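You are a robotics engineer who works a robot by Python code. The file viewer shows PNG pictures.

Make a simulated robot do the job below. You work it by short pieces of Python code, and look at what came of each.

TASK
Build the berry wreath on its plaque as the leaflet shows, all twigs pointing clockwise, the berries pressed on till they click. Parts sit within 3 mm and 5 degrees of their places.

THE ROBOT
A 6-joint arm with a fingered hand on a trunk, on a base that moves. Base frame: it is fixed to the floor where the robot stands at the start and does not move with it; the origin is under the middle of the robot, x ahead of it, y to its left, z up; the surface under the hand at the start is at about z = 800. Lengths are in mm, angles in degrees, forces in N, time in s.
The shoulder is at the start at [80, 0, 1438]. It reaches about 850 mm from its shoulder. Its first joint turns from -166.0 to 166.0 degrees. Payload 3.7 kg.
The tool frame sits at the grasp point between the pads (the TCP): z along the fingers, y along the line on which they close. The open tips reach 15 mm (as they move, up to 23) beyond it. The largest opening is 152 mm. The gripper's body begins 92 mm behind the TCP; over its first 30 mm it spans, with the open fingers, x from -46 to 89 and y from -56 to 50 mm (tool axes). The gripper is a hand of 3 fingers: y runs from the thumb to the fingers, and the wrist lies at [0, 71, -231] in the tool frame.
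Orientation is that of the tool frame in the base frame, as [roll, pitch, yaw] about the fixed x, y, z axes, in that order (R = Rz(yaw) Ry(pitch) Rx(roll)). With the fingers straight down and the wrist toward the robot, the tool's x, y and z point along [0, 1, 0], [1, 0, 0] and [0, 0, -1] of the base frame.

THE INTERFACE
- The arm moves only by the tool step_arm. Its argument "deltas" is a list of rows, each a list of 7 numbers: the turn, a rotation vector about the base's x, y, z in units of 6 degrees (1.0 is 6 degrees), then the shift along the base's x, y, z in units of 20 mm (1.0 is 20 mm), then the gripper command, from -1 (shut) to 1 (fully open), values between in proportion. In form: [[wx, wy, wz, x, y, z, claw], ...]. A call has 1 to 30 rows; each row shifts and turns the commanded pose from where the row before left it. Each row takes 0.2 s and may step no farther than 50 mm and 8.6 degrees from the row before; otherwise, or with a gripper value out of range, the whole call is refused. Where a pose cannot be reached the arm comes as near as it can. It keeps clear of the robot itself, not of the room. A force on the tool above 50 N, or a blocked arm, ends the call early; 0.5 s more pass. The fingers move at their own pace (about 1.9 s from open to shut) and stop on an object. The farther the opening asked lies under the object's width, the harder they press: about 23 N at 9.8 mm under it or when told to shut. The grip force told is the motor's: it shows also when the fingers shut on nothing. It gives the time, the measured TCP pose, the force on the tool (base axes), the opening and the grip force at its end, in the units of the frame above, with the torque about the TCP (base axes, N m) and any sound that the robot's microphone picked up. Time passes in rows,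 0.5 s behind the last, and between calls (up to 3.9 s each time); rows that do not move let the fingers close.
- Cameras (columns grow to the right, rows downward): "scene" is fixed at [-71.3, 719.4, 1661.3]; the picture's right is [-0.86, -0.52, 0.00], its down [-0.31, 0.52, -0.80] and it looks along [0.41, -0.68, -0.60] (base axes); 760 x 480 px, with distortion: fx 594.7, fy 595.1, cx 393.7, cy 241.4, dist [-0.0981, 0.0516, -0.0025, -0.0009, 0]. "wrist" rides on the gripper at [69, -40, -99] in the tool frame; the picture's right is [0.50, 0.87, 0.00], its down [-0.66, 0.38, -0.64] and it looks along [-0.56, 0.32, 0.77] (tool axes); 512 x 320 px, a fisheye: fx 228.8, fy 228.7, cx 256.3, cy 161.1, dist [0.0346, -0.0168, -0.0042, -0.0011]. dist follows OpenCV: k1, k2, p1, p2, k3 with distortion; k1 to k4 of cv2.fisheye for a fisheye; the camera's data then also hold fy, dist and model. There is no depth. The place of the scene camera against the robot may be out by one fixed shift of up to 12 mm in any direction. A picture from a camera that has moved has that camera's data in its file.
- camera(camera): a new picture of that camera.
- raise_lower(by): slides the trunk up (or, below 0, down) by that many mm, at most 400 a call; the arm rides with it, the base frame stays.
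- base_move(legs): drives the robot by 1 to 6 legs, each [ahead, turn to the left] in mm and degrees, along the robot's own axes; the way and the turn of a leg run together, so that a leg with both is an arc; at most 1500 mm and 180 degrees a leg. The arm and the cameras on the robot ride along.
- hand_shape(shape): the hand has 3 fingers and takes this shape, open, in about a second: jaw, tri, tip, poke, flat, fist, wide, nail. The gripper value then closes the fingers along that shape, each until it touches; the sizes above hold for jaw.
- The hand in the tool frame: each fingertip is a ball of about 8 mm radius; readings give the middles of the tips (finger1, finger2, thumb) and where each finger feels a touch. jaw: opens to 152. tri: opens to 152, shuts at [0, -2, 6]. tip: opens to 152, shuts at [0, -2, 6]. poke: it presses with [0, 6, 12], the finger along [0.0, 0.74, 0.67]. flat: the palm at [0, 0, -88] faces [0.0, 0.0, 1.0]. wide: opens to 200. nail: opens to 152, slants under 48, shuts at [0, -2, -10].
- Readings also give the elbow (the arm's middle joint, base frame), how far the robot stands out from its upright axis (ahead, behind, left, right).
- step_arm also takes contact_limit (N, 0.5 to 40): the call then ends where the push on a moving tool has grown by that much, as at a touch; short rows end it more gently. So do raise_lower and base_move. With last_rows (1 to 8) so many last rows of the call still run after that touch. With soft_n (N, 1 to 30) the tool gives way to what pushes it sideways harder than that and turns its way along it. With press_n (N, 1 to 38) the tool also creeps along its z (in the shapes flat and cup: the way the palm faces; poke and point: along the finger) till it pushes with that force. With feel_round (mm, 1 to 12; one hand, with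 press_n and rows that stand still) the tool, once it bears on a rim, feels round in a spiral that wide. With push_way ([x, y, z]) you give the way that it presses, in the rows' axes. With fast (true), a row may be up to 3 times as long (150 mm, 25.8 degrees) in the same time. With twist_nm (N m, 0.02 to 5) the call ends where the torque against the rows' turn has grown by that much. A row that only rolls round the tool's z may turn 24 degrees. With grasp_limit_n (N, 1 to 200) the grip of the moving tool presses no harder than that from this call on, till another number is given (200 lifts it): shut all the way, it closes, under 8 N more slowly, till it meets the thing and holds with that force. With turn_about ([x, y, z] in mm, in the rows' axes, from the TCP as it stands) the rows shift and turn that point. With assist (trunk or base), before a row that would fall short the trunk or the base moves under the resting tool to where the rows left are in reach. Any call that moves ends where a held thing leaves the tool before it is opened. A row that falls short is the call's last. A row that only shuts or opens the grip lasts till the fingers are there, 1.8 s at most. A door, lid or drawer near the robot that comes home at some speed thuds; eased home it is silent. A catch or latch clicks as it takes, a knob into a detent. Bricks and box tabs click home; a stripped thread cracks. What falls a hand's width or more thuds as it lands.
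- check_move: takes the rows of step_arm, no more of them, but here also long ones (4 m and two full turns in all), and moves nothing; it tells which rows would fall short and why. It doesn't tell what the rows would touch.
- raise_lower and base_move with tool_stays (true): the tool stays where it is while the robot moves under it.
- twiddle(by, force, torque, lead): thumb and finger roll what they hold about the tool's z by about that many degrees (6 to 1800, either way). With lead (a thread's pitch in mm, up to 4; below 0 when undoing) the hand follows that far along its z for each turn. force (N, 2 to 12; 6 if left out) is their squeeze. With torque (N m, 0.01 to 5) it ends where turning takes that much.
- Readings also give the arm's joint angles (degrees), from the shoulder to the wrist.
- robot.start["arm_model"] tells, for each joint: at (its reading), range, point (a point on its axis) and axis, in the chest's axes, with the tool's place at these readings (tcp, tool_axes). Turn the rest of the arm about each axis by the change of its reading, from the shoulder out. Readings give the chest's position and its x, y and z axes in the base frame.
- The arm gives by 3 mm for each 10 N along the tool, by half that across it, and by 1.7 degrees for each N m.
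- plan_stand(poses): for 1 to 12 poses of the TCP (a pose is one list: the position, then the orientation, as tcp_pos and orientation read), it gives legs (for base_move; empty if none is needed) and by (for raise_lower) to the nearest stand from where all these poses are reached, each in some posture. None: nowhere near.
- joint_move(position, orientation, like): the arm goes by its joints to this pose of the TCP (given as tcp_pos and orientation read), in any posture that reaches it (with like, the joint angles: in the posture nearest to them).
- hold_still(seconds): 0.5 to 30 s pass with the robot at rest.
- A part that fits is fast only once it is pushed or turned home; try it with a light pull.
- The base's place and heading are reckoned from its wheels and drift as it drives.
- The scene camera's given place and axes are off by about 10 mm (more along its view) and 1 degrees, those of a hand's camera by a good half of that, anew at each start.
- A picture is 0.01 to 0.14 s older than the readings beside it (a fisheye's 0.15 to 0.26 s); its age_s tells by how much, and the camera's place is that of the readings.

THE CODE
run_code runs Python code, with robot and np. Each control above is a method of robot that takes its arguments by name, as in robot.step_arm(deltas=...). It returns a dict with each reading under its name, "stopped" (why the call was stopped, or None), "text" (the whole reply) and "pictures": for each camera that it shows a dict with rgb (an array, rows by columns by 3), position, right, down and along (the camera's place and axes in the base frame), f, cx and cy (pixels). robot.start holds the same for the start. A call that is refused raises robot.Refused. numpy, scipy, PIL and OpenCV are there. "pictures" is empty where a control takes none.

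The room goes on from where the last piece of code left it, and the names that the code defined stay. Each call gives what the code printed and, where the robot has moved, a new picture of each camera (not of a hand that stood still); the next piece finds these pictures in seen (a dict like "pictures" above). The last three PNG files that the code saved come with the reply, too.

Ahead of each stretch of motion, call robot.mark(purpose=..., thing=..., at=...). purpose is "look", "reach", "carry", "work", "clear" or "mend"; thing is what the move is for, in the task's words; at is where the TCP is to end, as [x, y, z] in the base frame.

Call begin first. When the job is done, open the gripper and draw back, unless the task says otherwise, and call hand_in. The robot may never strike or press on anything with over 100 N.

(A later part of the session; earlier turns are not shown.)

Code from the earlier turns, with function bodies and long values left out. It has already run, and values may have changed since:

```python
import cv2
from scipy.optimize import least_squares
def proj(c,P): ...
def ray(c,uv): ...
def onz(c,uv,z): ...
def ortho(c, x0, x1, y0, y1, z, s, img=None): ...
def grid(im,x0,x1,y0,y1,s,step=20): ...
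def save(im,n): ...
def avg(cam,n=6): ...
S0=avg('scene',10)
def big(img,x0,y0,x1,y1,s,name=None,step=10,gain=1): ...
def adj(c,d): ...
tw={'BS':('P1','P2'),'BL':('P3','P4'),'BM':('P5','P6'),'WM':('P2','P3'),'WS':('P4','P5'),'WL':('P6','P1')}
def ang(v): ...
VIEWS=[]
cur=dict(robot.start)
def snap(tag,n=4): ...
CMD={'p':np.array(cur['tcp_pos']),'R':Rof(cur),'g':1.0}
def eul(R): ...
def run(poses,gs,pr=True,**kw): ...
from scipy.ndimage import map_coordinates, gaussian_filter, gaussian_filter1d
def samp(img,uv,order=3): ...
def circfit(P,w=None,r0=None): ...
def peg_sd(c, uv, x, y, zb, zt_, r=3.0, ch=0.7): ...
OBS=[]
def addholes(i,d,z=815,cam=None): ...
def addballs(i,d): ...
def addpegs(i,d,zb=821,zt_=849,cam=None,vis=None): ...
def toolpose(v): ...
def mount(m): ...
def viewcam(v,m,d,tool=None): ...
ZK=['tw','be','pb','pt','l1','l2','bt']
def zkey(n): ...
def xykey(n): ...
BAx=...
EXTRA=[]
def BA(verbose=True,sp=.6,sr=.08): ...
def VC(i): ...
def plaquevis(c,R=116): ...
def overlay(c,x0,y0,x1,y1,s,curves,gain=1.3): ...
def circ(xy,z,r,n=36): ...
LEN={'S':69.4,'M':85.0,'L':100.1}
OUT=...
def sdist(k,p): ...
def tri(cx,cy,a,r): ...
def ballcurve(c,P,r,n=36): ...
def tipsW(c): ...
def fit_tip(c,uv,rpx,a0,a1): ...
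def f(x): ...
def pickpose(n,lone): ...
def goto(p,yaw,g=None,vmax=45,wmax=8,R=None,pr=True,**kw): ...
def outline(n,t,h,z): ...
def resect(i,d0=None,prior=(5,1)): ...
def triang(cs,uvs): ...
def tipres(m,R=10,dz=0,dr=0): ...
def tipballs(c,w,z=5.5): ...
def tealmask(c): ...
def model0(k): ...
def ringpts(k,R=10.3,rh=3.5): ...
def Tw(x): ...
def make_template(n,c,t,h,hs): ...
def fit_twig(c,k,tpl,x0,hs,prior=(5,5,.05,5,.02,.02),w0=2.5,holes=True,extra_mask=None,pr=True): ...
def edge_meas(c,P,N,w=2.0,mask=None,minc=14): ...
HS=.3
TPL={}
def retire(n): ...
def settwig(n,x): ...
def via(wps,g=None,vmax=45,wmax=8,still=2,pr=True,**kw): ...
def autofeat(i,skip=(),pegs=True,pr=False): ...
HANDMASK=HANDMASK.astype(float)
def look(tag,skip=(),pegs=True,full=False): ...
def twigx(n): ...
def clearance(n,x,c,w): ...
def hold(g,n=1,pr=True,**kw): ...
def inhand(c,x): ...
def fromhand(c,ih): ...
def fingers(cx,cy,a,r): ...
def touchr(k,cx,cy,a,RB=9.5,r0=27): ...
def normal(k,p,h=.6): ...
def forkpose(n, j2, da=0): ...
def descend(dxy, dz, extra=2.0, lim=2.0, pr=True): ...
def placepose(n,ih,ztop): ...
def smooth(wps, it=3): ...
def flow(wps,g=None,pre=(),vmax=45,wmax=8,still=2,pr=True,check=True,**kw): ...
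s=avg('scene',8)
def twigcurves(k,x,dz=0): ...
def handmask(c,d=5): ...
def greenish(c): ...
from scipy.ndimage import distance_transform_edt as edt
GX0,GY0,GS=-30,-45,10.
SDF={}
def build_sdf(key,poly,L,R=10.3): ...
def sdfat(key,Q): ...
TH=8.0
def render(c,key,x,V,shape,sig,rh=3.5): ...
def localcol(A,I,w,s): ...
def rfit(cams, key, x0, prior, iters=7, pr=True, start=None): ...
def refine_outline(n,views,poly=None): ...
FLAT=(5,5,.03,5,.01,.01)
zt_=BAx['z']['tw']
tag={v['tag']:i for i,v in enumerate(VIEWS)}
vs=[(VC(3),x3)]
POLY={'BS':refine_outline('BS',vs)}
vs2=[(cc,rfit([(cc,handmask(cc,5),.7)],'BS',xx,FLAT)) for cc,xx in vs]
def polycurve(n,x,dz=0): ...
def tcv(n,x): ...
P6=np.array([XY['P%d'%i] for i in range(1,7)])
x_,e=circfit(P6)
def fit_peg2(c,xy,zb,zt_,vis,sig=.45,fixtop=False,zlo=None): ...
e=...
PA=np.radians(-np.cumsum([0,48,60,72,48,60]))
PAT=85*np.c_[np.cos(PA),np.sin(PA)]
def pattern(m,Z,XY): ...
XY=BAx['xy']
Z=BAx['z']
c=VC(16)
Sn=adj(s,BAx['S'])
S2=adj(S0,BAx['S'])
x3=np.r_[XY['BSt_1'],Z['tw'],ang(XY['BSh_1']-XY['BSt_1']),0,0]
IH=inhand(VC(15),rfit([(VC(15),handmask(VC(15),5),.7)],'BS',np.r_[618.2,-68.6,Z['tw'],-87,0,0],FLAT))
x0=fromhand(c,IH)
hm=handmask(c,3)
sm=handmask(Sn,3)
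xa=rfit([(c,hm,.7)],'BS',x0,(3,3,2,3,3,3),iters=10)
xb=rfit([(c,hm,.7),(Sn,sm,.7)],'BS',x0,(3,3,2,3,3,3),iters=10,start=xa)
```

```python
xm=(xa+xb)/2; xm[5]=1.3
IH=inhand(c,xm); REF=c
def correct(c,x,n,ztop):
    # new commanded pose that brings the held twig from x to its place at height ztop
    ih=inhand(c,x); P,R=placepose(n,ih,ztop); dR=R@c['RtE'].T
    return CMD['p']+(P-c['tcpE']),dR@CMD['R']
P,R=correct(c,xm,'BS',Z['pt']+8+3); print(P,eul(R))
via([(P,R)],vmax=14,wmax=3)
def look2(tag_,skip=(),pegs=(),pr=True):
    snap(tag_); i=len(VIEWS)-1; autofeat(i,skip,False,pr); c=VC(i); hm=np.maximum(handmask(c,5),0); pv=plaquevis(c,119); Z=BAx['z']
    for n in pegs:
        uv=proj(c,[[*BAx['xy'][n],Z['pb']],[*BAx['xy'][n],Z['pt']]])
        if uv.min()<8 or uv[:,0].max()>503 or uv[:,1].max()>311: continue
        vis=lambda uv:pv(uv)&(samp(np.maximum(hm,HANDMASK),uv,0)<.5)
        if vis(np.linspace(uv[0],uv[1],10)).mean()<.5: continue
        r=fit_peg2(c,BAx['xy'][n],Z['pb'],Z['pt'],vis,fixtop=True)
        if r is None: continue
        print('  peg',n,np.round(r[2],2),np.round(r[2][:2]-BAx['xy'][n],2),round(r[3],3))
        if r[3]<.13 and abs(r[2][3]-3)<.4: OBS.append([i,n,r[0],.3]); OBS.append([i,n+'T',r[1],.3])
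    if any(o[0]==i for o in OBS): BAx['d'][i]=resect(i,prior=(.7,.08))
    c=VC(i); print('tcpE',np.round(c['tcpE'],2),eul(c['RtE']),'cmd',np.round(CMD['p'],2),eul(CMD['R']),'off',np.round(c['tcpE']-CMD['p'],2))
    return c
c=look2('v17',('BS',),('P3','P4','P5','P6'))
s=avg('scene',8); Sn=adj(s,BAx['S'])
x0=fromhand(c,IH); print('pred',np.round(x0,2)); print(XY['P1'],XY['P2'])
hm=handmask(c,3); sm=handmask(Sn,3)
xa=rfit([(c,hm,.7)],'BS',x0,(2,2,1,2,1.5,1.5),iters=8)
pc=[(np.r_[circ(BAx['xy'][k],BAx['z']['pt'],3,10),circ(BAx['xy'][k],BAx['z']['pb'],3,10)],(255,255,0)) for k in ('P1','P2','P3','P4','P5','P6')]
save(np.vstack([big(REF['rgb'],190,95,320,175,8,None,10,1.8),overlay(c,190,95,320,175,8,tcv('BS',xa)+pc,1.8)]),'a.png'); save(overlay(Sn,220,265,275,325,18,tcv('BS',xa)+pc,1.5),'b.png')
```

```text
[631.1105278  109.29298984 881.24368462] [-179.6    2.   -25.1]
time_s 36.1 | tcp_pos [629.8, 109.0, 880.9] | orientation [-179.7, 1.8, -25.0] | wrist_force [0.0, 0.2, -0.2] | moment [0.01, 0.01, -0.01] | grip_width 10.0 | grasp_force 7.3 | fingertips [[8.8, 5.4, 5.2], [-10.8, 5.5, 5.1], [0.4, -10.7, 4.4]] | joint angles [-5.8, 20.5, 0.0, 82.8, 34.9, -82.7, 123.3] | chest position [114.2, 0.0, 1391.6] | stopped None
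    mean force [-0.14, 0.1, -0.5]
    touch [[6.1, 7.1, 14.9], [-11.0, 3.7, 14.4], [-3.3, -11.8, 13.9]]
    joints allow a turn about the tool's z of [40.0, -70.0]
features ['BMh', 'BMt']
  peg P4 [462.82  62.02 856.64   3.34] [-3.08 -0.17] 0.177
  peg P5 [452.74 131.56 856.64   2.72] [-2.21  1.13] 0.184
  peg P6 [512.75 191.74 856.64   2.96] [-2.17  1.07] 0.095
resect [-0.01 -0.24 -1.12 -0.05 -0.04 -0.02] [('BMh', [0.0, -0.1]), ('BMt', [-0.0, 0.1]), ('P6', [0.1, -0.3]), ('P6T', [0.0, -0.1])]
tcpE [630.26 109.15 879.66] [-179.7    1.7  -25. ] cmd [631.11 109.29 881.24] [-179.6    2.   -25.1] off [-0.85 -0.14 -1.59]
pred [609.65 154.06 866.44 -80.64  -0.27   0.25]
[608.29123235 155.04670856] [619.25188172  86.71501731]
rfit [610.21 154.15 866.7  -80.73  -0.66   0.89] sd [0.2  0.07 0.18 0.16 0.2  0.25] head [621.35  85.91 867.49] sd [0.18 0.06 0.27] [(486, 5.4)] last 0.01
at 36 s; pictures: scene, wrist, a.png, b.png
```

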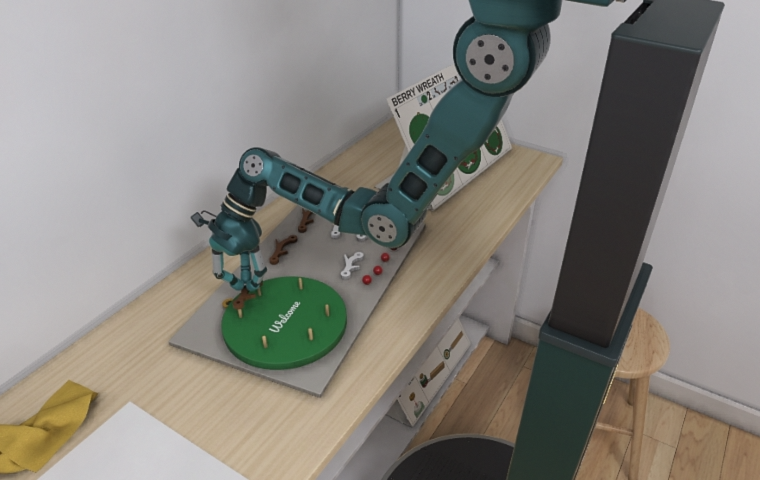

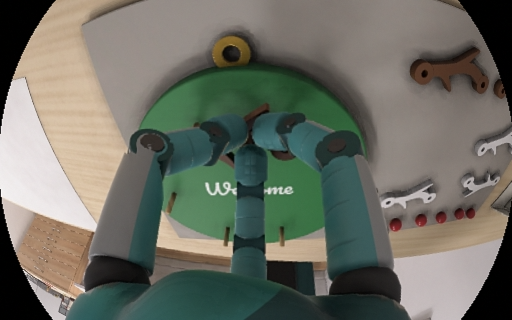

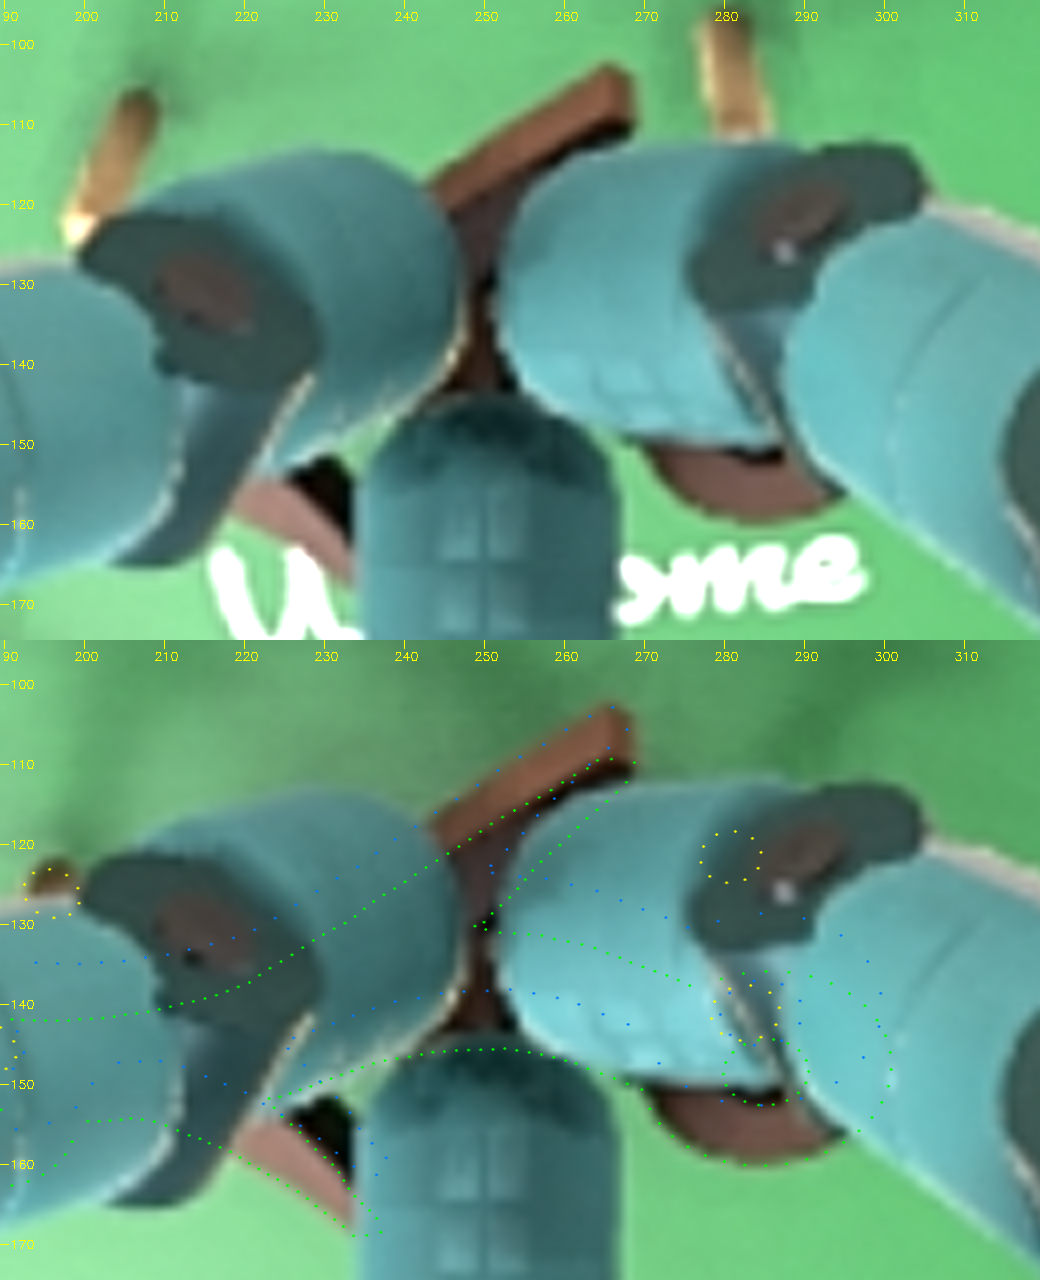

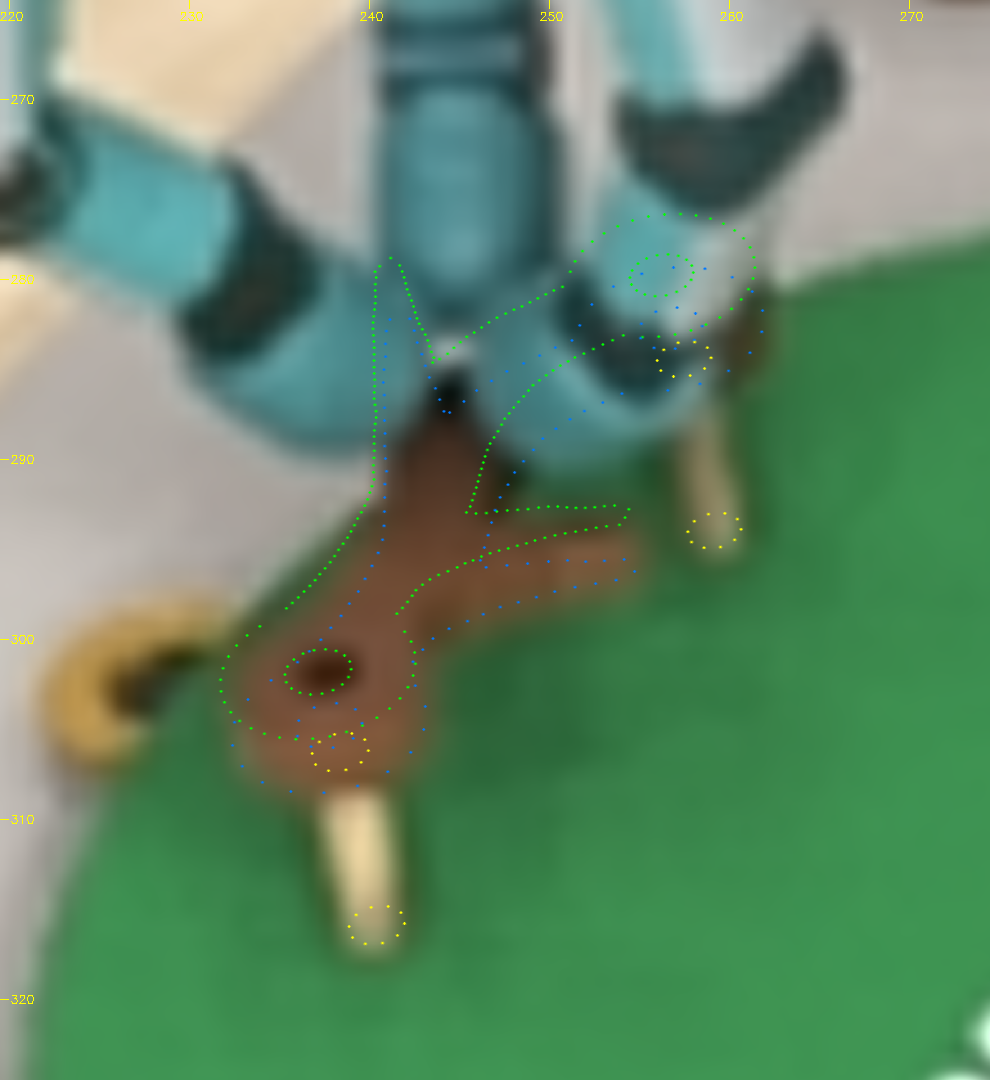

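```python
ZK[:]=['tw','be','pb','pt','l1','l2','bt']
def zkey(n):
    if n[0]=='P': return 'pt' if n.endswith('T') else 'pb'
    if n[0]=='H': return 'pb'
    if n[0]=='b': return 'be'
    if n[0]=='G': return 'bt'      # hanger top uses this free height
    if n[0]=='R': return {'1':'l1','2':'l2'}[n[1]]
    return 'tw'
def whiteness(c): return np.asarray(c['rgb'],float)[...,2]*.6+np.asarray(c['rgb'],float)[...,0]*.4
def patch(c,xy,z,img,h=13,s=2.5,order=1):
    g=np.arange(-h,h+1e-6,1/s); X,Y=np.meshgrid(g,g,indexing='ij'); uv=proj(c,np.c_[xy[0]+X.ravel(),xy[1]+Y.ravel(),np.full(X.size,z)]).reshape(X.shape+(2,))
    inside=(uv[...,0]>1)&(uv[...,0]<img.shape[1]-2)&(uv[...,1]>1)&(uv[...,1]<img.shape[0]-2)
    return samp(img,uv,order),inside
def occl(c):
    I=np.asarray(c['rgb'],float); m=np.maximum(tealmask(c),HANDMASK); m=np.maximum(m,cv2.dilate(((I[...,0]>1.15*I[...,1]+2)|(I.sum(2)<60)).astype(np.uint8),np.ones((3,3),np.uint8)))
    return m
HREF={}
def make_patch(n,i,xy):
    c=VC(i); a,ins=patch(c,xy,BAx['z']['pb'],whiteness(c),order=3); m,_=patch(c,xy,BAx['z']['pb'],occl(c)); HREF[n]=(a,(m<.01)&ins)
    BAx['xy'][n]=np.array(xy,float); OBS.append([i,n,proj(c,[*xy,BAx['z']['pb']])[0],.12])
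def match_patch(n,c,oc=None):
    a,ma=HREF[n]; W=whiteness(c); oc=occl(c) if oc is None else oc; z=BAx['z']['pb']; xy=BAx['xy'][n].copy()
    for sig in (5,2.5):
        m,ins=patch(c,xy,z,oc); w=((m<.01)&ins&ma).astype(float)
        wa=np.maximum(a-np.median(a),0)
        if (wa*w).sum()<.6*(wa*ma).sum(): return None
        gs=lambda v:gaussian_filter(v*w,sig)/(gaussian_filter(w,sig)+1e-3); A=gs(a)[w>0]; A=(A-A.mean())/A.std()
        def f(d):
            B=gs(patch(c,xy+d,z,W)[0])[w>0]; return (B-B.mean())/(B.std()+1e-6)-A
        s_=least_squares(f,[.01,.01],diff_step=None,x_scale=1,max_nfev=15); xy=xy+s_.x
    return proj(c,[*xy,z])[0],xy,np.sqrt(np.mean(s_.fun**2))
c=VC(17); save(np.hstack([grid(ortho(VC(i),490,690,20,190,Z['pb'],3.3),490,690,20,190,3.3) for i in (16,17)]),'a.png')
```

```text
at 36 s; pictures: a.png
```

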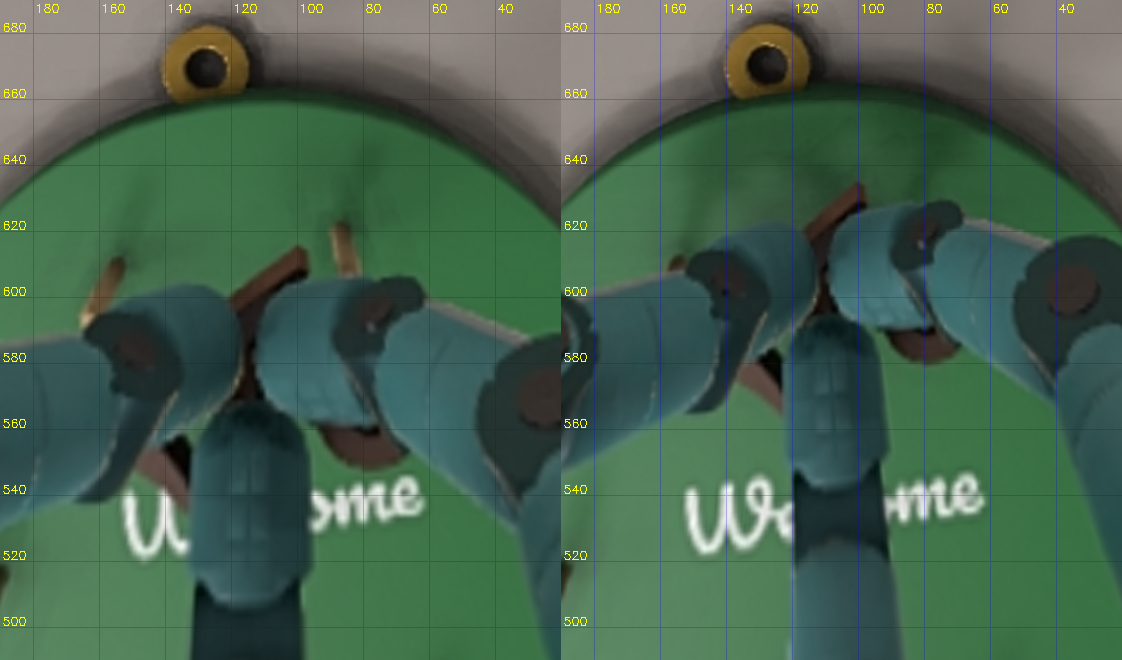

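```python
make_patch('H1',17,(533,140)); make_patch('H2',17,(539,75)); make_patch('H3',3,(536,108))
def fit_hanger(c):
    z=BAx['z']['bt']; ctr=BAx['xy']['G'].copy(); I=np.asarray(c['rgb'],float); Yl=(I[...,0]+I[...,1])/2-I[...,2]
    if (samp(np.maximum(tealmask(c),HANDMASK),proj(c,circ(ctr,z,10)),0)>0).any(): return None
    uv=proj(c,circ(ctr,z,10))
    if uv.min()<3 or uv[:,0].max()>508 or uv[:,1].max()>316 or (c['position'][2]-z)/np.linalg.norm(np.r_[ctr,z]-c['position'])<.8: return None
    rs=np.arange(3.5,9.5,.05); A=np.radians(np.arange(0,360,10)); D=np.c_[np.cos(A),np.sin(A)]
    for it in range(4):
        P=ctr+D[:,None,:]*rs[None,:,None]; v=samp(Yl,proj(c,np.c_[P.reshape(-1,2),np.full(P.size//2,z)]).reshape(len(A),len(rs),2))
        k=gaussian_filter1d(v,4,axis=1,order=1,mode='nearest').argmax(1); x,e=circfit(ctr+D*rs[k][:,None]); ctr=x[:2]
    return proj(c,[*ctr,z])[0],x,e
BAx['z']['bt']=819.; BAx['xy']['G']=np.array([666.5,129.])
def addplaque(i,pr=True):
    c=VC(i); oc=occl(c); out=[]
    for n in HREF:
        if any(o[0]==i and o[1]==n for o in OBS): continue
        P=np.r_[BAx['xy'][n],BAx['z']['pb']]
        if (c['position'][2]-P[2])/np.linalg.norm(P-c['position'])<.45: continue
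        r=match_patch(n,c,oc)
        if r is not None:
            out.append((n,np.round(r[1]-BAx['xy'][n],2).tolist(),round(float(r[2]),2)))
            if r[2]<.4: OBS.append([i,n,r[0],.15])
    r=fit_hanger(c)
    if r is not None:
        out.append(('G',np.round(r[1],2).tolist(),round(float(r[2]),2)))
        if r[2]<.4: OBS.append([i,'G',r[0],.25])
    if pr: print(i,out)
for i in (3,6,9,14,15,16,17): addplaque(i)
for n in HREF:
    a,ma=HREF[n]; r=match_patch(n,adj(S0,BAx['S']),np.zeros((480,760))); print('S',n,r[1]-BAx['xy'][n],r[2]); OBS.append(['S',n,r[0],.15])
c=VC(17); addholes(17,{n:proj(c,[*XY[n],Z['tw']])[0] for n in ('WSh','WMh')},Z['tw'],c)
for o in OBS:
    if o[0] in (16,17) and o[1][:2] in ('P6','P4'): o[3]=.6
BA(False); XY=BAx['xy']; Z=BAx['z']; print({k:np.round(XY[k],2).tolist() for k in XY if k[0] in 'PG'})
c=VC(17); print(c['tcpE']); Sn=adj(s,BAx['S']); x0=fromhand(c,IH); print('pred',np.round(x0,2))
xa=rfit([(c,hm,.7)],'BS',x0,(2,2,1,2,1.5,1.5),iters=8)
xb=rfit([(c,hm,.7),(Sn,sm,.7)],'BS',x0,(2,2,1,2,1.5,1.5),iters=8)
```

```text
3 [('H1', [-1.01, -1.71], 0.17), ('H2', [-0.79, -1.68], 0.1)]
6 [('H2', [-0.27, -1.91], 0.11)]
9 []
14 []
15 []
16 [('H2', [-0.9, -0.18], 0.1), ('G', [666.63, 129.16, 6.59], 0.18)]
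17 [('G', [666.78, 128.99, 6.6], 0.16)]
S H1 [-3.30081411  1.41251243] 0.2807642663517597
S H2 [-3.05293262  0.68678197] 0.24429872253553275
S H3 [-2.35299856  2.85988099] 0.29632163205977163
17 WSh [429.07 197.83] r 2.94 e 0.33 [ 526.7 -138.   820.6]
17 WMh [468.31 181.93] r 3.27 e 0.62 [ 561.6 -200.6  820.6]
cost 93.8 n 403 mount [ 3.31  5.54 -8.55  0.71 -0.69  0.2  -0.07  0.62 -0.04] +- [0.37 0.33 0.5  0.09 0.09 0.13 0.1  0.45 0.32]
z {'tw': (820.55, 0.47), 'be': (819.28, 0.54), 'pb': (830.57, 0.51), 'pt': (856.67, 0.51), 'bt': (823.83, 4.63)}
16 [-0.   -1.1   0.08 -0.12 -0.    0.03] BMh(-0.0,0.1) BMt(0.0,0.0) P1(0.1,-0.1) P1T(-0.0,0.1) P2(-0.3,-0.1) P2T(-0.2,0.1) P4(0.0,-0.1) P4T(0.0,0.0) P6(0.6,-1.6) P6T(0.2,-0.4) WSt(-0.2,0.1) WSh(0.0,-0.1) WMh(0.1,-0.0) BLt(0.1,-0.1) H2(0.2,0.2) G(0.0,-0.0)
17 [-0.12 -0.13 -0.27  0.05  0.04  0.07] BMh(-0.0,-0.0) BMt(-0.0,-0.1) P6(0.2,-1.5) P6T(0.0,-1.2) H1(-0.0,0.1) H2(0.1,0.1) G(-0.0,0.0) WSh(-0.0,-0.1) WMh(-0.2,0.1)
{'P2': [619.14, 87.04], 'P3': [559.07, 26.91], 'P4': [465.71, 62.61], 'P1': [608.2, 155.36], 'P5': [454.84, 130.88], 'P6': [514.86, 191.05], 'G': [667.67, 128.78]}
[630.15607567 109.25780634 880.50411133]
pred [609.45 154.15 867.4  -80.55  -0.16   0.18]
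rfit [610.06 154.25 867.69 -80.69  -0.51   0.85] sd [0.2  0.07 0.17 0.16 0.2  0.26] head [621.25  86.01 868.3 ] sd [0.18 0.06 0.27] [(486, 5.4)] last 0.04
rfit [609.68 154.27 867.24 -80.78  -0.32   0.43] sd [0.13 0.06 0.1  0.14 0.17 0.22] head [620.76  86.02 867.63] sd [0.11 0.05 0.17] [(486, 5.3), (320, 6.5)] last 0.03
at 36 s; pictures: none, as the robot has not moved
```

```python
ZK[:]=['tw','be','pb','pt','l1','l2','bt','pl']
BAx['z']['pl']=829.
def zkey(n):
    if n[0]=='P': return 'pt' if n.endswith('T') else 'pb'
    if n[0]=='H': return 'pl'
    if n[0]=='b': return 'be'
    if n[0]=='G': return 'bt'
    if n[0]=='R': return {'1':'l1','2':'l2'}[n[1]]
    return 'tw'
def obsW(o):
    if o[1][0]=='P':
        c=adj(S0,BAx['S']) if o[0]=='S' else VC(o[0]); xy=BAx['xy'][o[1][:2]]; e=proj(c,[[*xy,830],[*xy,857]]); d=e[1]-e[0]; d/=np.linalg.norm(d)
        return np.array([d/(.7 if o[1].endswith('T') else 1.5),np.array([-d[1],d[0]])/.17])
    return np.eye(2)/o[3]
Z0=dict(tw=815,be=815,pb=821,pt=849,l1=837,l2=845,bt=820,pl=829.)
def BA(verbose=True,sp=.6,sr=.08,last=2):
    vs=sorted({o[0] for o in OBS if o[0]!='S'}); pts=sorted({xykey(o[1]) for o in OBS})
    for o in OBS:
        k=xykey(o[1])
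        if k not in BAx['xy']: BAx['xy'][k]=onz(adj(S0,BAx['S']) if o[0]=='S' else VC(o[0]),o[2],BAx['z'][zkey(o[1])])[0][:2]
    x0=np.r_[BAx['m'],BAx['S'],[BAx['z'][k] for k in ZK],np.concatenate([BAx['xy'][k] for k in pts]),np.concatenate([BAx['d'].get(i,np.zeros(6)) for i in vs])]
    nz=15; npt=nz+len(ZK); nv=npt+2*len(pts); TP={i:toolpose(VIEWS[i]) for i in vs}
    grp={i:[o for o in OBS if o[0]==i] for i in vs+['S']}
    idx={i:(np.array([pts.index(xykey(o[1])) for o in g]),np.array([ZK.index(zkey(o[1])) for o in g]),np.array([o[2] for o in g]),np.array([obsW(o) for o in g])) for i,g in grp.items()}
    z0=np.array([Z0[k] for k in ZK],float)
    def glob(x):
        m=x[:9]; Z=x[nz:npt]; XY=x[npt:nv].reshape(-1,2)
        return np.concatenate([m[:3]/4,m[3:6]/.6,m[6:7]/.3,m[7:9]/.5,x[9:12]/14,x[12:15]/1,(Z-z0)/30]+[np.atleast_1d(fn(m,dict(zip(ZK,Z)),dict(zip(pts,XY)))) for fn in EXTRA])
    def view(x,j,i,det=False):
        m=x[:9]; Z=x[nz:npt]; XY=x[npt:nv].reshape(-1,2); pr=[]
        if i=='S': c=adj(S0,x[9:15])
        else:
            d=x[nv+6*j:nv+6*j+6]; c=viewcam(VIEWS[i],m,d,TP[i]); pr=d/(np.array([3,3,sp,sr,sr,.3]) if i==0 else np.array([sp,sp,sp,sr,sr,sr])*VIEWS[i].get('loose',1))
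        a,b,uv,Wm=idx[i]; e=proj(c,np.c_[XY[a],Z[b]])-uv
        return e if det else np.r_[pr,np.einsum('nij,nj->ni',Wm,e).ravel()]
    al=vs+['S']
    def f(x): return np.concatenate([glob(x)]+[view(x,j,i) for j,i in enumerate(al)])
    def jac(x):
        h=1e-4; out=[]; r=glob(x); J=np.zeros((len(r),len(x)))
        for k in range(nv): y=x.copy(); y[k]+=h; J[:,k]=(glob(y)-r)/h
        out.append(J)
        for j,i in enumerate(al):
            r=view(x,j,i); J=np.zeros((len(r),len(x))); a,b=idx[i][:2]
            ks=(list(range(9,15)) if i=='S' else list(range(9))+list(range(nv+6*j,nv+6*j+6)))+[nz+k for k in set(b)]+[npt+2*k+t for k in set(a) for t in (0,1)]
            for k in ks: y=x.copy(); y[k]+=h; J[:,k]=(view(y,j,i)-r)/h
            out.append(J)
        return np.concatenate(out)
    s=least_squares(f,x0,jac,loss='soft_l1',f_scale=2,x_scale='jac',max_nfev=12); x=s.x
    sd=np.sqrt(np.diag(np.linalg.inv(s.jac.T@s.jac)))
    BAx['m']=x[:9]; BAx['S']=x[9:15]; BAx['z'].update(dict(zip(ZK,x[nz:npt]))); BAx['xy'].update(dict(zip(pts,x[npt:nv].reshape(-1,2)))); BAx['d'].update(dict(zip(vs,x[nv:].reshape(-1,6))))
    print('cost',round(s.cost,1),'n',len(s.fun)-len(x),'mount',np.round(x[:9],2)); print('z',{k:round(float(v),2) for j,(k,v) in enumerate(BAx['z'].items()) if sd[nz+j]<20})
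    for j,i in enumerate(al):
        if verbose or i in vs[-last:]: print(i,np.round(BAx['d'][i],2) if i!='S' else np.round(x[9:15],2),' '.join('%s(%.1f,%.1f)'%(o[1],*e) for o,e in zip(grp[i],view(x,j,i,True))))
    print({k:np.round(BAx['xy'][k],2).tolist() for k in pts if k[0]=='P'})
def resect(i,d0=None,prior=(5,1)):
    g=[o for o in OBS if o[0]==i]; P=np.array([[*BAx['xy'][xykey(o[1])],BAx['z'][zkey(o[1])]] for o in g]); uv=np.array([o[2] for o in g]); Wm=np.array([obsW(o) for o in g]); T=toolpose(VIEWS[i])
    e=lambda d:proj(viewcam(VIEWS[i],BAx['m'],d,T),P)-uv
    s=least_squares(lambda d: np.r_[np.einsum('nij,nj->ni',Wm,e(d)).ravel(),d[:3]/prior[0],d[3:]/prior[1]],np.zeros(6),loss='soft_l1',f_scale=2)
    print('resect',np.round(s.x,2),' '.join('%s(%.1f,%.1f)'%(o[1],*v) for o,v in zip(g,e(s.x)))); return s.x
for o in OBS:
    if o[0]=='S' and o[1][0]=='H': o[3]=.25
BA(True); XY=BAx['xy']; Z=BAx['z']
c=VC(17); print(c['tcpE']); Sn=adj(s,BAx['S']); x0=fromhand(c,IH); print('pred',np.round(x0,2))
xa=rfit([(c,hm,.7)],'BS',x0,(2,2,1,2,1.5,1.5),iters=8)
xb=rfit([(c,hm,.7),(Sn,sm,.7)],'BS',x0,(2,2,1,2,1.5,1.5),iters=8)
```

```text
cost 46.6 n 403 mount [ 3.35  5.38 -8.62  0.73 -0.72  0.22  0.01  0.27 -0.03]
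z {'tw': 820.56, 'be': 819.31, 'pb': 831.03, 'pt': 856.74, 'bt': 818.58, 'pl': 829.57}
0 [ 0.32  1.06  0.44  0.   -0.03  0.01] BLt(0.1,0.1) BLh(-0.1,0.1) BMh(-0.0,-0.1) BSh_1(-0.0,-0.1) WLt(-0.1,-0.0) WLh(0.3,0.1) WMt(0.2,0.1) WMh(-0.1,-0.1) b6(0.0,-0.0) b5(-0.0,-0.0)
1 [-0.1   0.45 -0.94 -0.    0.02 -0.05] BLt(-0.1,0.1) BLh(0.2,-0.0) WLh(0.0,-0.1) WMt(-0.0,-0.0) b6(-0.1,-0.1)
2 [-0.23  0.11  0.87 -0.04 -0.11  0.03] BSh_1(0.0,-0.0) BLt(-0.0,-0.0) BLh(-0.0,0.0) WLt(-0.0,0.0) WLh(0.1,0.0) WMt(0.1,-0.1) WSh(-0.1,0.0) b3(-0.0,-0.0)
3 [-0.19  0.65  0.32  0.01 -0.08  0.07] BSt_1(0.0,0.0) BMh(-0.1,0.1) BLt(-0.0,0.0) BLh(0.0,-0.0) WSt(-0.0,-0.1) WMh(0.1,-0.1) WLh(-0.0,0.2) b1(0.1,0.0) b2(0.1,-0.1) b4(0.0,-0.0) b5(0.1,-0.1) b6(0.1,0.1) P2(-0.3,0.1) P2T(-0.3,0.1) P3(-0.1,0.2) P3T(-0.3,0.2) P4(0.2,-0.3) P4T(0.5,-0.8) H3(-0.0,-0.0) H1(-0.0,-0.0) H2(-0.0,0.0)
4 [-1.5   0.01  3.58 -0.05  0.23 -0.04] WSt(-0.0,-0.0) WMh(0.1,0.2) BMh(0.0,-0.0) BLt(-0.1,0.0) BLh(0.0,-0.0) b1(-0.0,0.0) b2(0.0,0.0) b4(0.0,-0.1) b5(-0.0,0.0) b6(0.0,0.0)
5 [-0.06  0.59  0.15 -0.04  0.02 -0.3 ] WSt(-0.0,-0.2) WMh(0.2,-0.0) BMh(0.1,-0.1) BLt(-0.0,0.0) BLh(-0.1,0.1) b1(-0.0,-0.1) b2(-0.1,0.1) b4(-0.0,0.1) b5(-0.0,-0.0) b6(0.0,0.1)
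6 [-0.51  0.29 -0.15 -0.03 -0.   -0.03] BLt(-0.0,0.0) BLh(-0.0,0.1) BMh(-0.0,-0.1) WLt(0.1,-0.0) WMh(-0.2,0.1) WSt(0.2,0.0) P3(-0.1,0.2) P3T(-0.1,0.1) BMt(-0.0,-0.0) H2(-0.0,-0.0)
7 [-0.36  0.2  -0.25  0.03  0.02 -0.03] BLh(-0.0,-0.0) BMh(-0.0,0.0) P3(-0.3,0.4) P3T(-0.3,0.3) BMt(0.0,-0.0)
8 [ 0.33  0.18 -1.36  0.01  0.01  0.07] BLh(-0.0,0.0) BMh(-0.0,-0.1) WMh(0.2,-0.1) P3(-0.1,0.2) P3T(-0.0,-0.0) BMt(0.0,0.0)
9 [-0.35 -0.02  0.2   0.08  0.    0.16] BLt(-0.1,0.0) BLh(0.0,-0.1) BMh(0.1,0.0) WLh(0.0,-0.1) WMh(0.0,0.0) WSt(0.2,-0.0) P3(-0.3,0.5) P3T(-0.1,0.1) BMt(-0.1,0.0)
10 [ 0.67  0.03  0.07  0.02 -0.02  0.02] BLt(0.0,-0.0) BLh(-0.0,0.0) BMh(0.0,-0.0) WLh(-0.0,-0.1) WMh(-0.3,-0.0) P3(0.1,0.1) P3T(0.0,-0.1) BMt(-0.0,-0.0)
11 [0.16 0.13 0.26 0.02 0.02 0.04] BLt(-0.1,-0.0) BLh(0.1,-0.1) BMh(0.0,0.1) WLh(0.0,-0.0) WMh(0.1,0.1) WSt(-0.0,0.0) P3(-0.1,0.1) P3T(-0.1,-0.0) BMt(-0.0,-0.0)
12 [ 0.34 -0.41 -0.28 -0.02  0.01  0.03] BLt(0.0,-0.1) BLh(0.0,0.0) BMh(-0.0,0.0) WLh(0.1,0.0) P3(-0.1,0.1) P3T(-0.1,0.1) BMt(0.0,-0.0)
13 [ 0.16 -0.    0.12  0.01 -0.01 -0.03] BLt(-0.0,0.0) BLh(0.0,-0.0) BMh(0.0,0.0) b2(0.0,-0.1) P3(-0.2,0.2) P3T(-0.1,0.1) BMt(-0.0,-0.0)
14 [-0.58  0.02  0.77  0.05 -0.01 -0.08] BLt(0.0,-0.0) BLh(-0.0,0.0) BMh(0.0,-0.0) WLh(-0.1,0.1) WMt(-0.2,-0.0) WSt(-0.2,0.0) P2(0.1,-0.1) P2T(-0.1,0.1) BMt(-0.1,0.0)
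15 [ 0.34 -0.27  0.16 -0.03 -0.   -0.02] BLt(0.1,-0.1) BMh(-0.1,0.0) WLh(-0.0,0.1) WMt(-0.2,0.1) WSh(0.0,-0.0) WSt(0.0,0.0) P2(0.0,0.0) P2T(-0.0,0.0) BMt(0.0,-0.0)
16 [-0.12 -1.13  0.04 -0.1  -0.02  0.06] BMh(-0.0,0.1) BMt(0.0,-0.0) P1(0.0,-0.1) P1T(0.1,-0.1) P2(-0.1,-0.0) P2T(-0.1,-0.1) P4(0.1,0.1) P4T(0.1,0.1) P6(0.5,-1.4) P6T(0.2,-0.5) WSt(-0.2,0.2) WSh(0.0,-0.0) WMh(0.1,0.1) BLt(0.1,-0.0) H2(-0.0,-0.0) G(0.0,-0.0)
17 [ 0.02 -0.05 -0.54  0.01  0.01  0.01] BMh(-0.0,-0.0) BMt(-0.0,0.0) P6(0.3,-0.8) P6T(0.2,-0.7) H1(0.0,0.0) H2(0.0,0.0) G(-0.0,-0.0) WSh(0.1,-0.0) WMh(-0.0,0.1)
S [ -1.22   1.08 -15.65  -0.12   0.34  -0.29] BLt(-0.0,-0.2) BLh(0.0,0.1) BMt(0.0,-0.2) BMh(-0.2,0.2) BSt_1(0.1,-0.2) BSh_1(-0.2,0.2) WLt(-0.1,-0.0) WLh(-0.1,-0.1) WMt(0.1,-0.0) WMh(-0.0,-0.0) WSt(0.2,0.0) WSh(0.1,-0.0) b6(-0.1,-0.0) b5(0.0,0.1) b4(0.1,-0.0) b3(0.0,-0.1) b2(0.1,0.1) b1(0.1,-0.0) P1(0.0,-0.0) P1T(0.0,-0.1) P2(0.1,0.3) P2T(0.1,0.3) P3(-0.0,0.2) P3T(-0.0,0.2) P4(-0.0,-0.0) P4T(-0.0,-0.1) P5(-0.1,-0.1) P5T(-0.1,-0.2) P6(-0.0,0.0) P6T(-0.0,-0.0) H1(0.1,0.0) H2(0.1,0.0) H3(0.1,-0.0)
{'P1': [608.28, 155.18], 'P2': [619.22, 86.87], 'P3': [559.21, 26.71], 'P4': [465.83, 62.37], 'P5': [454.92, 130.64], 'P6': [514.92, 190.84]}
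[630.29879192 109.34041893 880.24049905]
pred [609.65 154.25 867.09 -80.61  -0.21   0.21]
rfit [610.28 154.34 867.41 -80.72  -0.57   0.88] sd [0.19 0.07 0.18 0.16 0.2  0.26] head [621.43  86.1  868.1 ] sd [0.18 0.06 0.27] [(485, 5.4)] last 0.02
rfit [609.82 154.31 867.03 -80.74  -0.33   0.37] sd [0.14 0.06 0.11 0.13 0.15 0.23] head [620.95  86.06 867.43] sd [0.1  0.05 0.15] [(483, 5.4), (322, 6.3)] last 0.01
at 36 s; pictures: none, as the robot has not moved
```

```python
IH=inhand(c,.3*xa+.7*xb)
def report(n,x):
    o,R=Tw(x); a,b=tw[n]; t=o-4*R[:,2]*2; h=t+R[:,0]*LEN[n[1]]
    print('hole mouths minus pegs: tail',np.round(t[:2]-BAx['xy'][a],2),'head',np.round(h[:2]-BAx['xy'][b],2),'over peg tops',np.round([t[2]-BAx['z']['pt'],h[2]-BAx['z']['pt']],2))
def look3(tag_,skip=(),pegs=(),pr=False):
    snap(tag_); i=len(VIEWS)-1; autofeat(i,skip,False,pr); addplaque(i,pr); c=VC(i); hm=np.maximum(handmask(c,5),0); pv=plaquevis(c,119); Z=BAx['z']
    for n in pegs:
        uv=proj(c,[[*BAx['xy'][n],Z['pb']],[*BAx['xy'][n],Z['pt']]])
        if uv.min()<8 or uv[:,0].max()>503 or uv[:,1].max()>311: continue
        vis=lambda uv:pv(uv)&(samp(np.maximum(hm,HANDMASK),uv,0)<.5)
        if vis(np.linspace(uv[0],uv[1],10)).mean()<.5: continue
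        r=fit_peg2(c,BAx['xy'][n],Z['pb'],Z['pt'],vis,fixtop=True)
        if r is None: continue
        if pr: print('  peg',n,np.round(r[2],2),np.round(r[2][:2]-BAx['xy'][n],2),round(r[3],3))
        if r[3]<.13 and abs(r[2][3]-3)<.4: OBS.append([i,n,r[0],.3]); OBS.append([i,n+'T',r[1],.3])
    if any(o[0]==i for o in OBS): BAx['d'][i]=resect(i,prior=(.7,.08))
    c=VC(i); print('tcpE',np.round(c['tcpE'],2),eul(c['RtE']),'cmd',np.round(CMD['p'],2),eul(CMD['R']),'off',np.round(c['tcpE']-CMD['p'],2))
    return c
x=fromhand(c,IH); report('BS',x)
P,R=correct(c,x,'BS',Z['pt']+8+1.8); print(P-CMD['p'],eul(R))
via([(P,R)],vmax=3,wmax=1)
c=look3('v18',('BS',),('P6',)); s=avg('scene',8); Sn=adj(s,BAx['S'])
x0=fromhand(c,IH); report('BS',x0)
xb=rfit([(c,handmask(c,3),.7),(Sn,handmask(Sn,3),.7)],'BS',x0,(2,2,1,2,1.5,1.5),iters=7); report('BS',xb)
```

```text
hole mouths minus pegs: tail [ 1.76 -0.91] head [ 1.96 -0.84] over peg tops [2.41 2.9 ]
[-1.67961882  0.71243116 -1.06160431] [-179.6    2.6  -25.2]
time_s 36.8 | tcp_pos [628.1, 110.9, 879.1] | orientation [-179.8, 2.4, -25.0] | wrist_force [0.8, -0.2, -0.5] | moment [-0.04, 0.03, 0.02] | grip_width 10.0 | grasp_force 6.9 | fingertips [[8.8, 5.4, 5.2], [-10.8, 5.5, 5.1], [0.4, -10.7, 4.4]] | joint angles [-5.9, 20.6, 0.0, 82.3, 35.1, -82.9, 123.6] | chest position [114.2, 0.0, 1391.6] | stopped None
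    mean force [-0.2, -0.12, 0.05]
    touch [[6.1, 7.1, 13.7], [-11.0, 3.8, 14.9], [-3.6, -13.0, 14.1]]
    joints allow a turn about the tool's z of [40.0, -70.0]
resect [ 0.2  -0.71 -0.34 -0.02 -0.02  0.01] BMh(-0.0,0.0) BMt(0.0,-0.0) H1(0.0,-0.0) H2(0.0,0.0) G(-0.0,0.0) P6(0.1,-0.2) P6T(0.0,-0.1)
tcpE [628.3  110.54 878.85] [-179.9    2.5  -25. ] cmd [629.43 110.01 880.18] [-179.6    2.6  -25.2] off [-1.13  0.54 -1.33]
hole mouths minus pegs: tail [-0.47  0.36] head [-0.3   0.43] over peg tops [1.38 1.56]
rfit [607.47 155.5  865.92 -80.63  -0.07  -0.47] sd [0.13 0.07 0.1  0.14 0.16 0.22] head [618.72  87.28 866.01] sd [0.11 0.05 0.16] [(481, 5.6), (323, 6.0)] last 0.04
hole mouths minus pegs: tail [-0.88  0.3 ] head [-0.56  0.39] over peg tops [1.18 1.27]
at 37 s; pictures: scene, wrist
```

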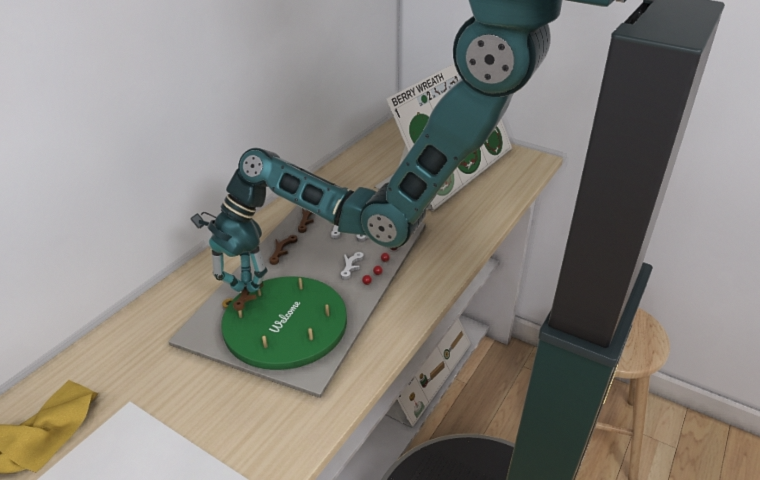

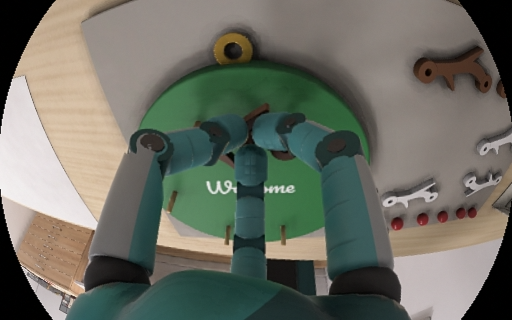

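```python
def lower(zs,dxy=(0,0),lim=2.0,pr=True):
    p0=CMD['p'].copy(); R=CMD['R']; z0=cur['tcp_pos'][2]
    ps=[(p0+np.r_[dxy,-z],R) for z in zs]
    r=run(ps,CMD['g'],pr,contact_limit=lim)
    if r['stopped']:
        CMD['R']=R; CMD['p']=np.r_[ps[-1][0][:2],p0[2]+r['tcp_pos'][2]-z0]
    return r
r=lower([.4,1,1.6,2.2,2.8,3.6,4.6,6,7.5,7.5],(.45,-.3))
c=look3('v19',('BS',),('P6',)); s=avg('scene',8); Sn=adj(s,BAx['S'])
x0=fromhand(c,IH); report('BS',x0)
xb=rfit([(c,handmask(c,3),.7),(Sn,handmask(Sn,3),.7)],'BS',x0,(2,2,2,2,3,3),iters=7); report('BS',xb)
save(np.vstack([big(REF['rgb'],190,95,320,175,8,None,10,1.8),big(c['rgb'],190,95,320,175,8,None,10,1.8)]),'a.png'); save(overlay(Sn,220,265,275,325,14,[],1.5),'b.png')
```

```text
time_s 39.0 | tcp_pos [630.4, 110.2, 871.5] | orientation [-179.8, 2.4, -25.0] | wrist_force [0.1, -0.5, 0.0] | moment [0.01, -0.01, 0.02] | grip_width 10.0 | grasp_force 6.9 | fingertips [[8.8, 5.4, 5.2], [-10.8, 5.5, 5.1], [0.4, -10.7, 4.4]] | joint angles [-5.7, 20.7, 0.0, 80.7, 35.2, -81.7, 122.6] | chest position [114.3, -0.1, 1391.6] | stopped None
    touch [[6.5, 5.1, 14.5], [-10.5, 3.9, 14.7], [-3.9, -11.8, 13.6]]
    joints allow a turn about the tool's z of [40.0, -70.0]
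resect [-0.72 -0.13  0.01  0.01  0.02 -0.03] BMh(-0.1,0.0) BMt(0.0,0.0) H1(0.0,0.0) H2(0.0,0.1) G(-0.1,-0.1) P6(0.2,-0.5) P6T(0.1,-0.5)
tcpE [629.16 109.78 872.08] [-179.8    2.5  -25. ] cmd [629.88 109.71 872.68] [-179.6    2.6  -25.2] off [-0.72  0.08 -0.6 ]
hole mouths minus pegs: tail [ 0.4  -0.38] head [ 0.55 -0.32] over peg tops [-5.37 -5.22]
rfit [608.29 154.72 859.27 -80.69   0.2   -0.58] sd [0.13 0.06 0.09 0.13 0.15 0.25] head [619.47  86.48 859.03] sd [0.1  0.05 0.15] [(472, 5.3), (309, 5.0)] last 0.06
hole mouths minus pegs: tail [-0.08 -0.45] head [ 0.18 -0.37] over peg tops [-5.47 -5.71]
at 39 s; pictures: scene, wrist, a.png, b.png
```

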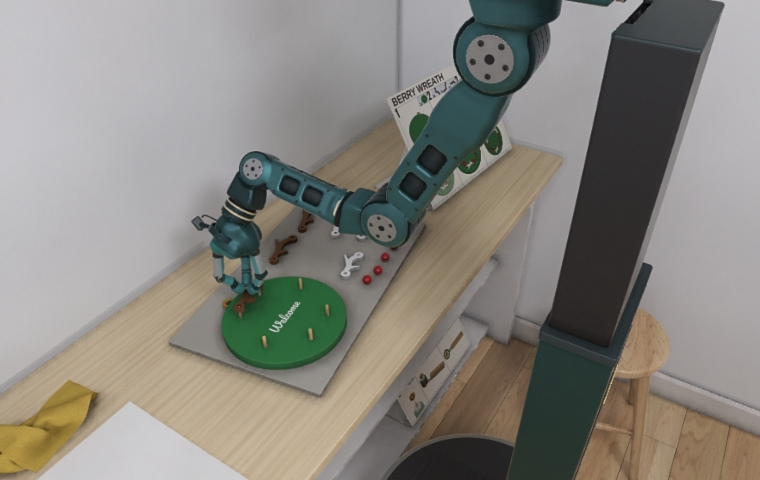

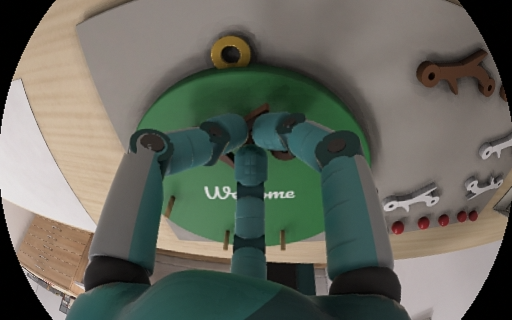

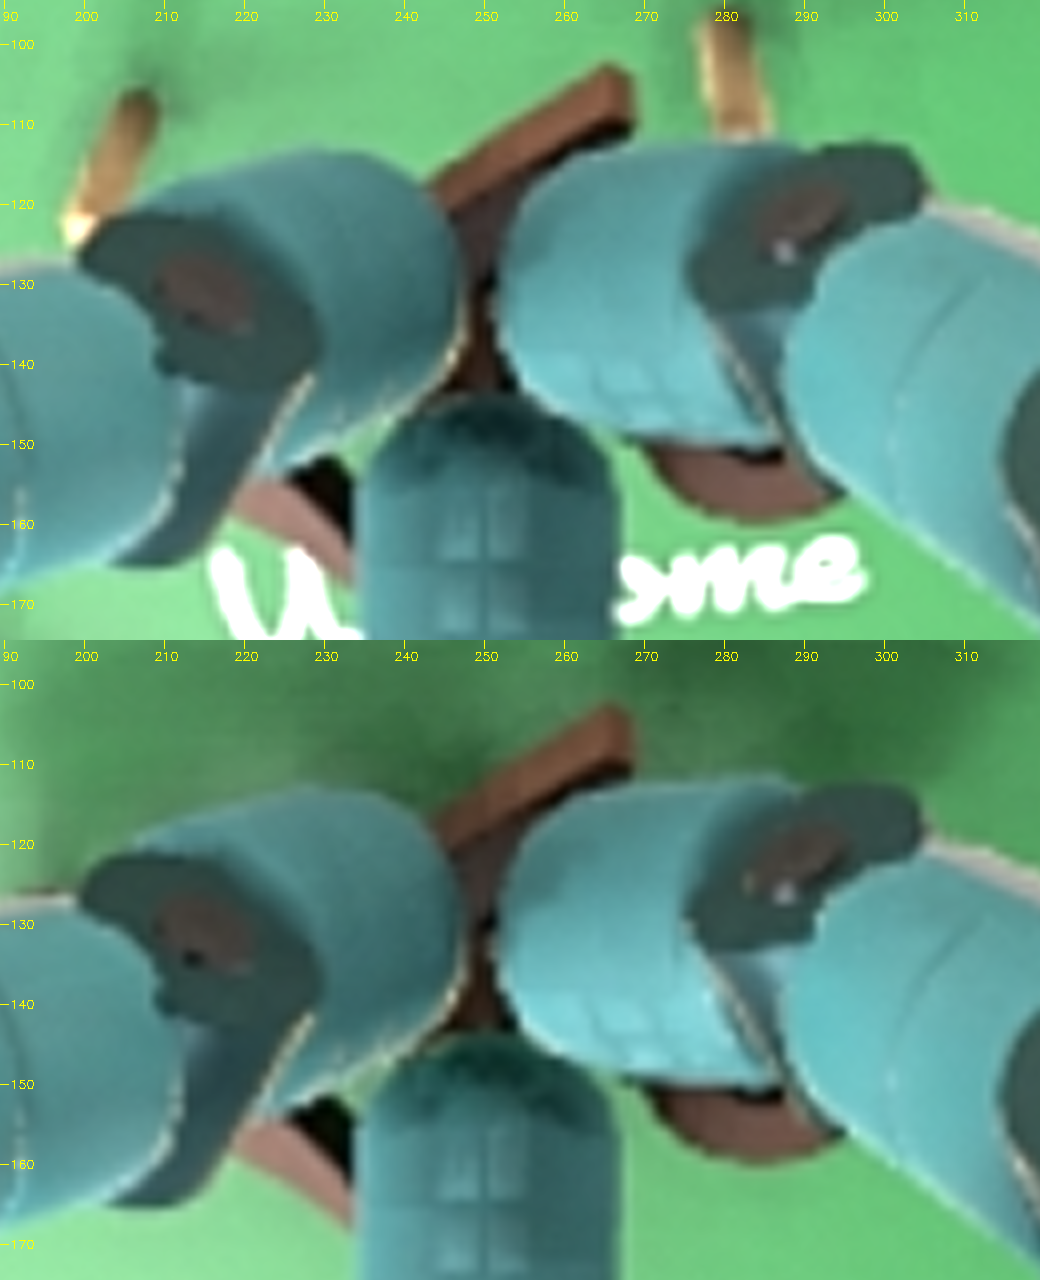

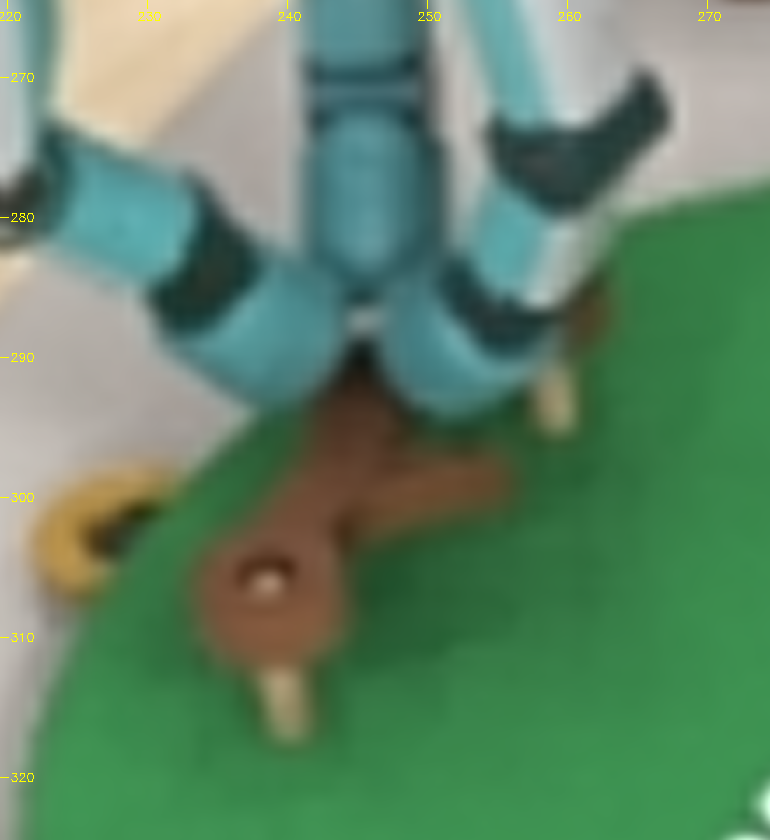

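```python
r=lower([4,8,12,16,19,20.3,21,21.7,22.4,23.1,23.8,24.5],(-.2,.2),lim=2.5)
c=look3('v20',('BS',),('P6',)); x0=fromhand(c,IH); report('BS',x0); print(np.round(x0,2))
s=avg('scene',6); Sn=adj(s,BAx['S'])
save(np.vstack([big(REF['rgb'],190,95,320,175,8,None,10,1.8),big(c['rgb'],190,95,320,175,8,None,10,1.8)]),'a.png'); save(overlay(Sn,220,270,275,330,14,[],1.5),'b.png')
```

```text
time_s 40.9 | tcp_pos [629.2, 110.0, 850.4] | orientation [-179.9, 2.4, -25.0] | wrist_force [-0.4, -1.0, 0.7] | moment [0.0, 0.0, 0.02] | grip_width 10.0 | grasp_force 7.2 | fingertips [[8.8, 5.4, 5.2], [-10.8, 5.5, 5.1], [0.4, -10.7, 4.4]] | joint angles [-5.7, 20.6, 0.0, 76.5, 35.6, -78.2, 120.1] | chest position [114.2, -0.1, 1391.6] | stopped stopped in row 7: the force on the tool changed by as much as was asked; the commanded pose now lies on the row's line, as far along as the tool got
    touch [[6.0, 6.2, 13.9], [-10.4, 4.4, 14.9], [-3.9, -11.6, 14.9]]
    joints allow a turn about the tool's z of [40.0, -100.0]
    stopped in row 7 the force on the tool changed by as much as was asked; the commanded pose now lies on the row's line, as far along as the tool got
resect [ 0.06 -0.08  0.35  0.03  0.01  0.04] BMh(-0.0,-0.1) BMt(0.0,0.1) H1(0.0,0.0) H2(0.0,0.0) G(-0.1,-0.1)
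tcpE [629.23 109.82 851.88] [-179.9    2.4  -25. ] cmd [629.68 109.91 851.58] [-179.6    2.6  -25.2] off [-0.46 -0.09  0.3 ]
hole mouths minus pegs: tail [ 0.45 -0.38] head [ 0.63 -0.32] over peg tops [-25.62 -25.39]
[608.74 154.83 839.12 -80.74  -0.19  -0.13]
at 41 s; pictures: scene, wrist, a.png, b.png
```

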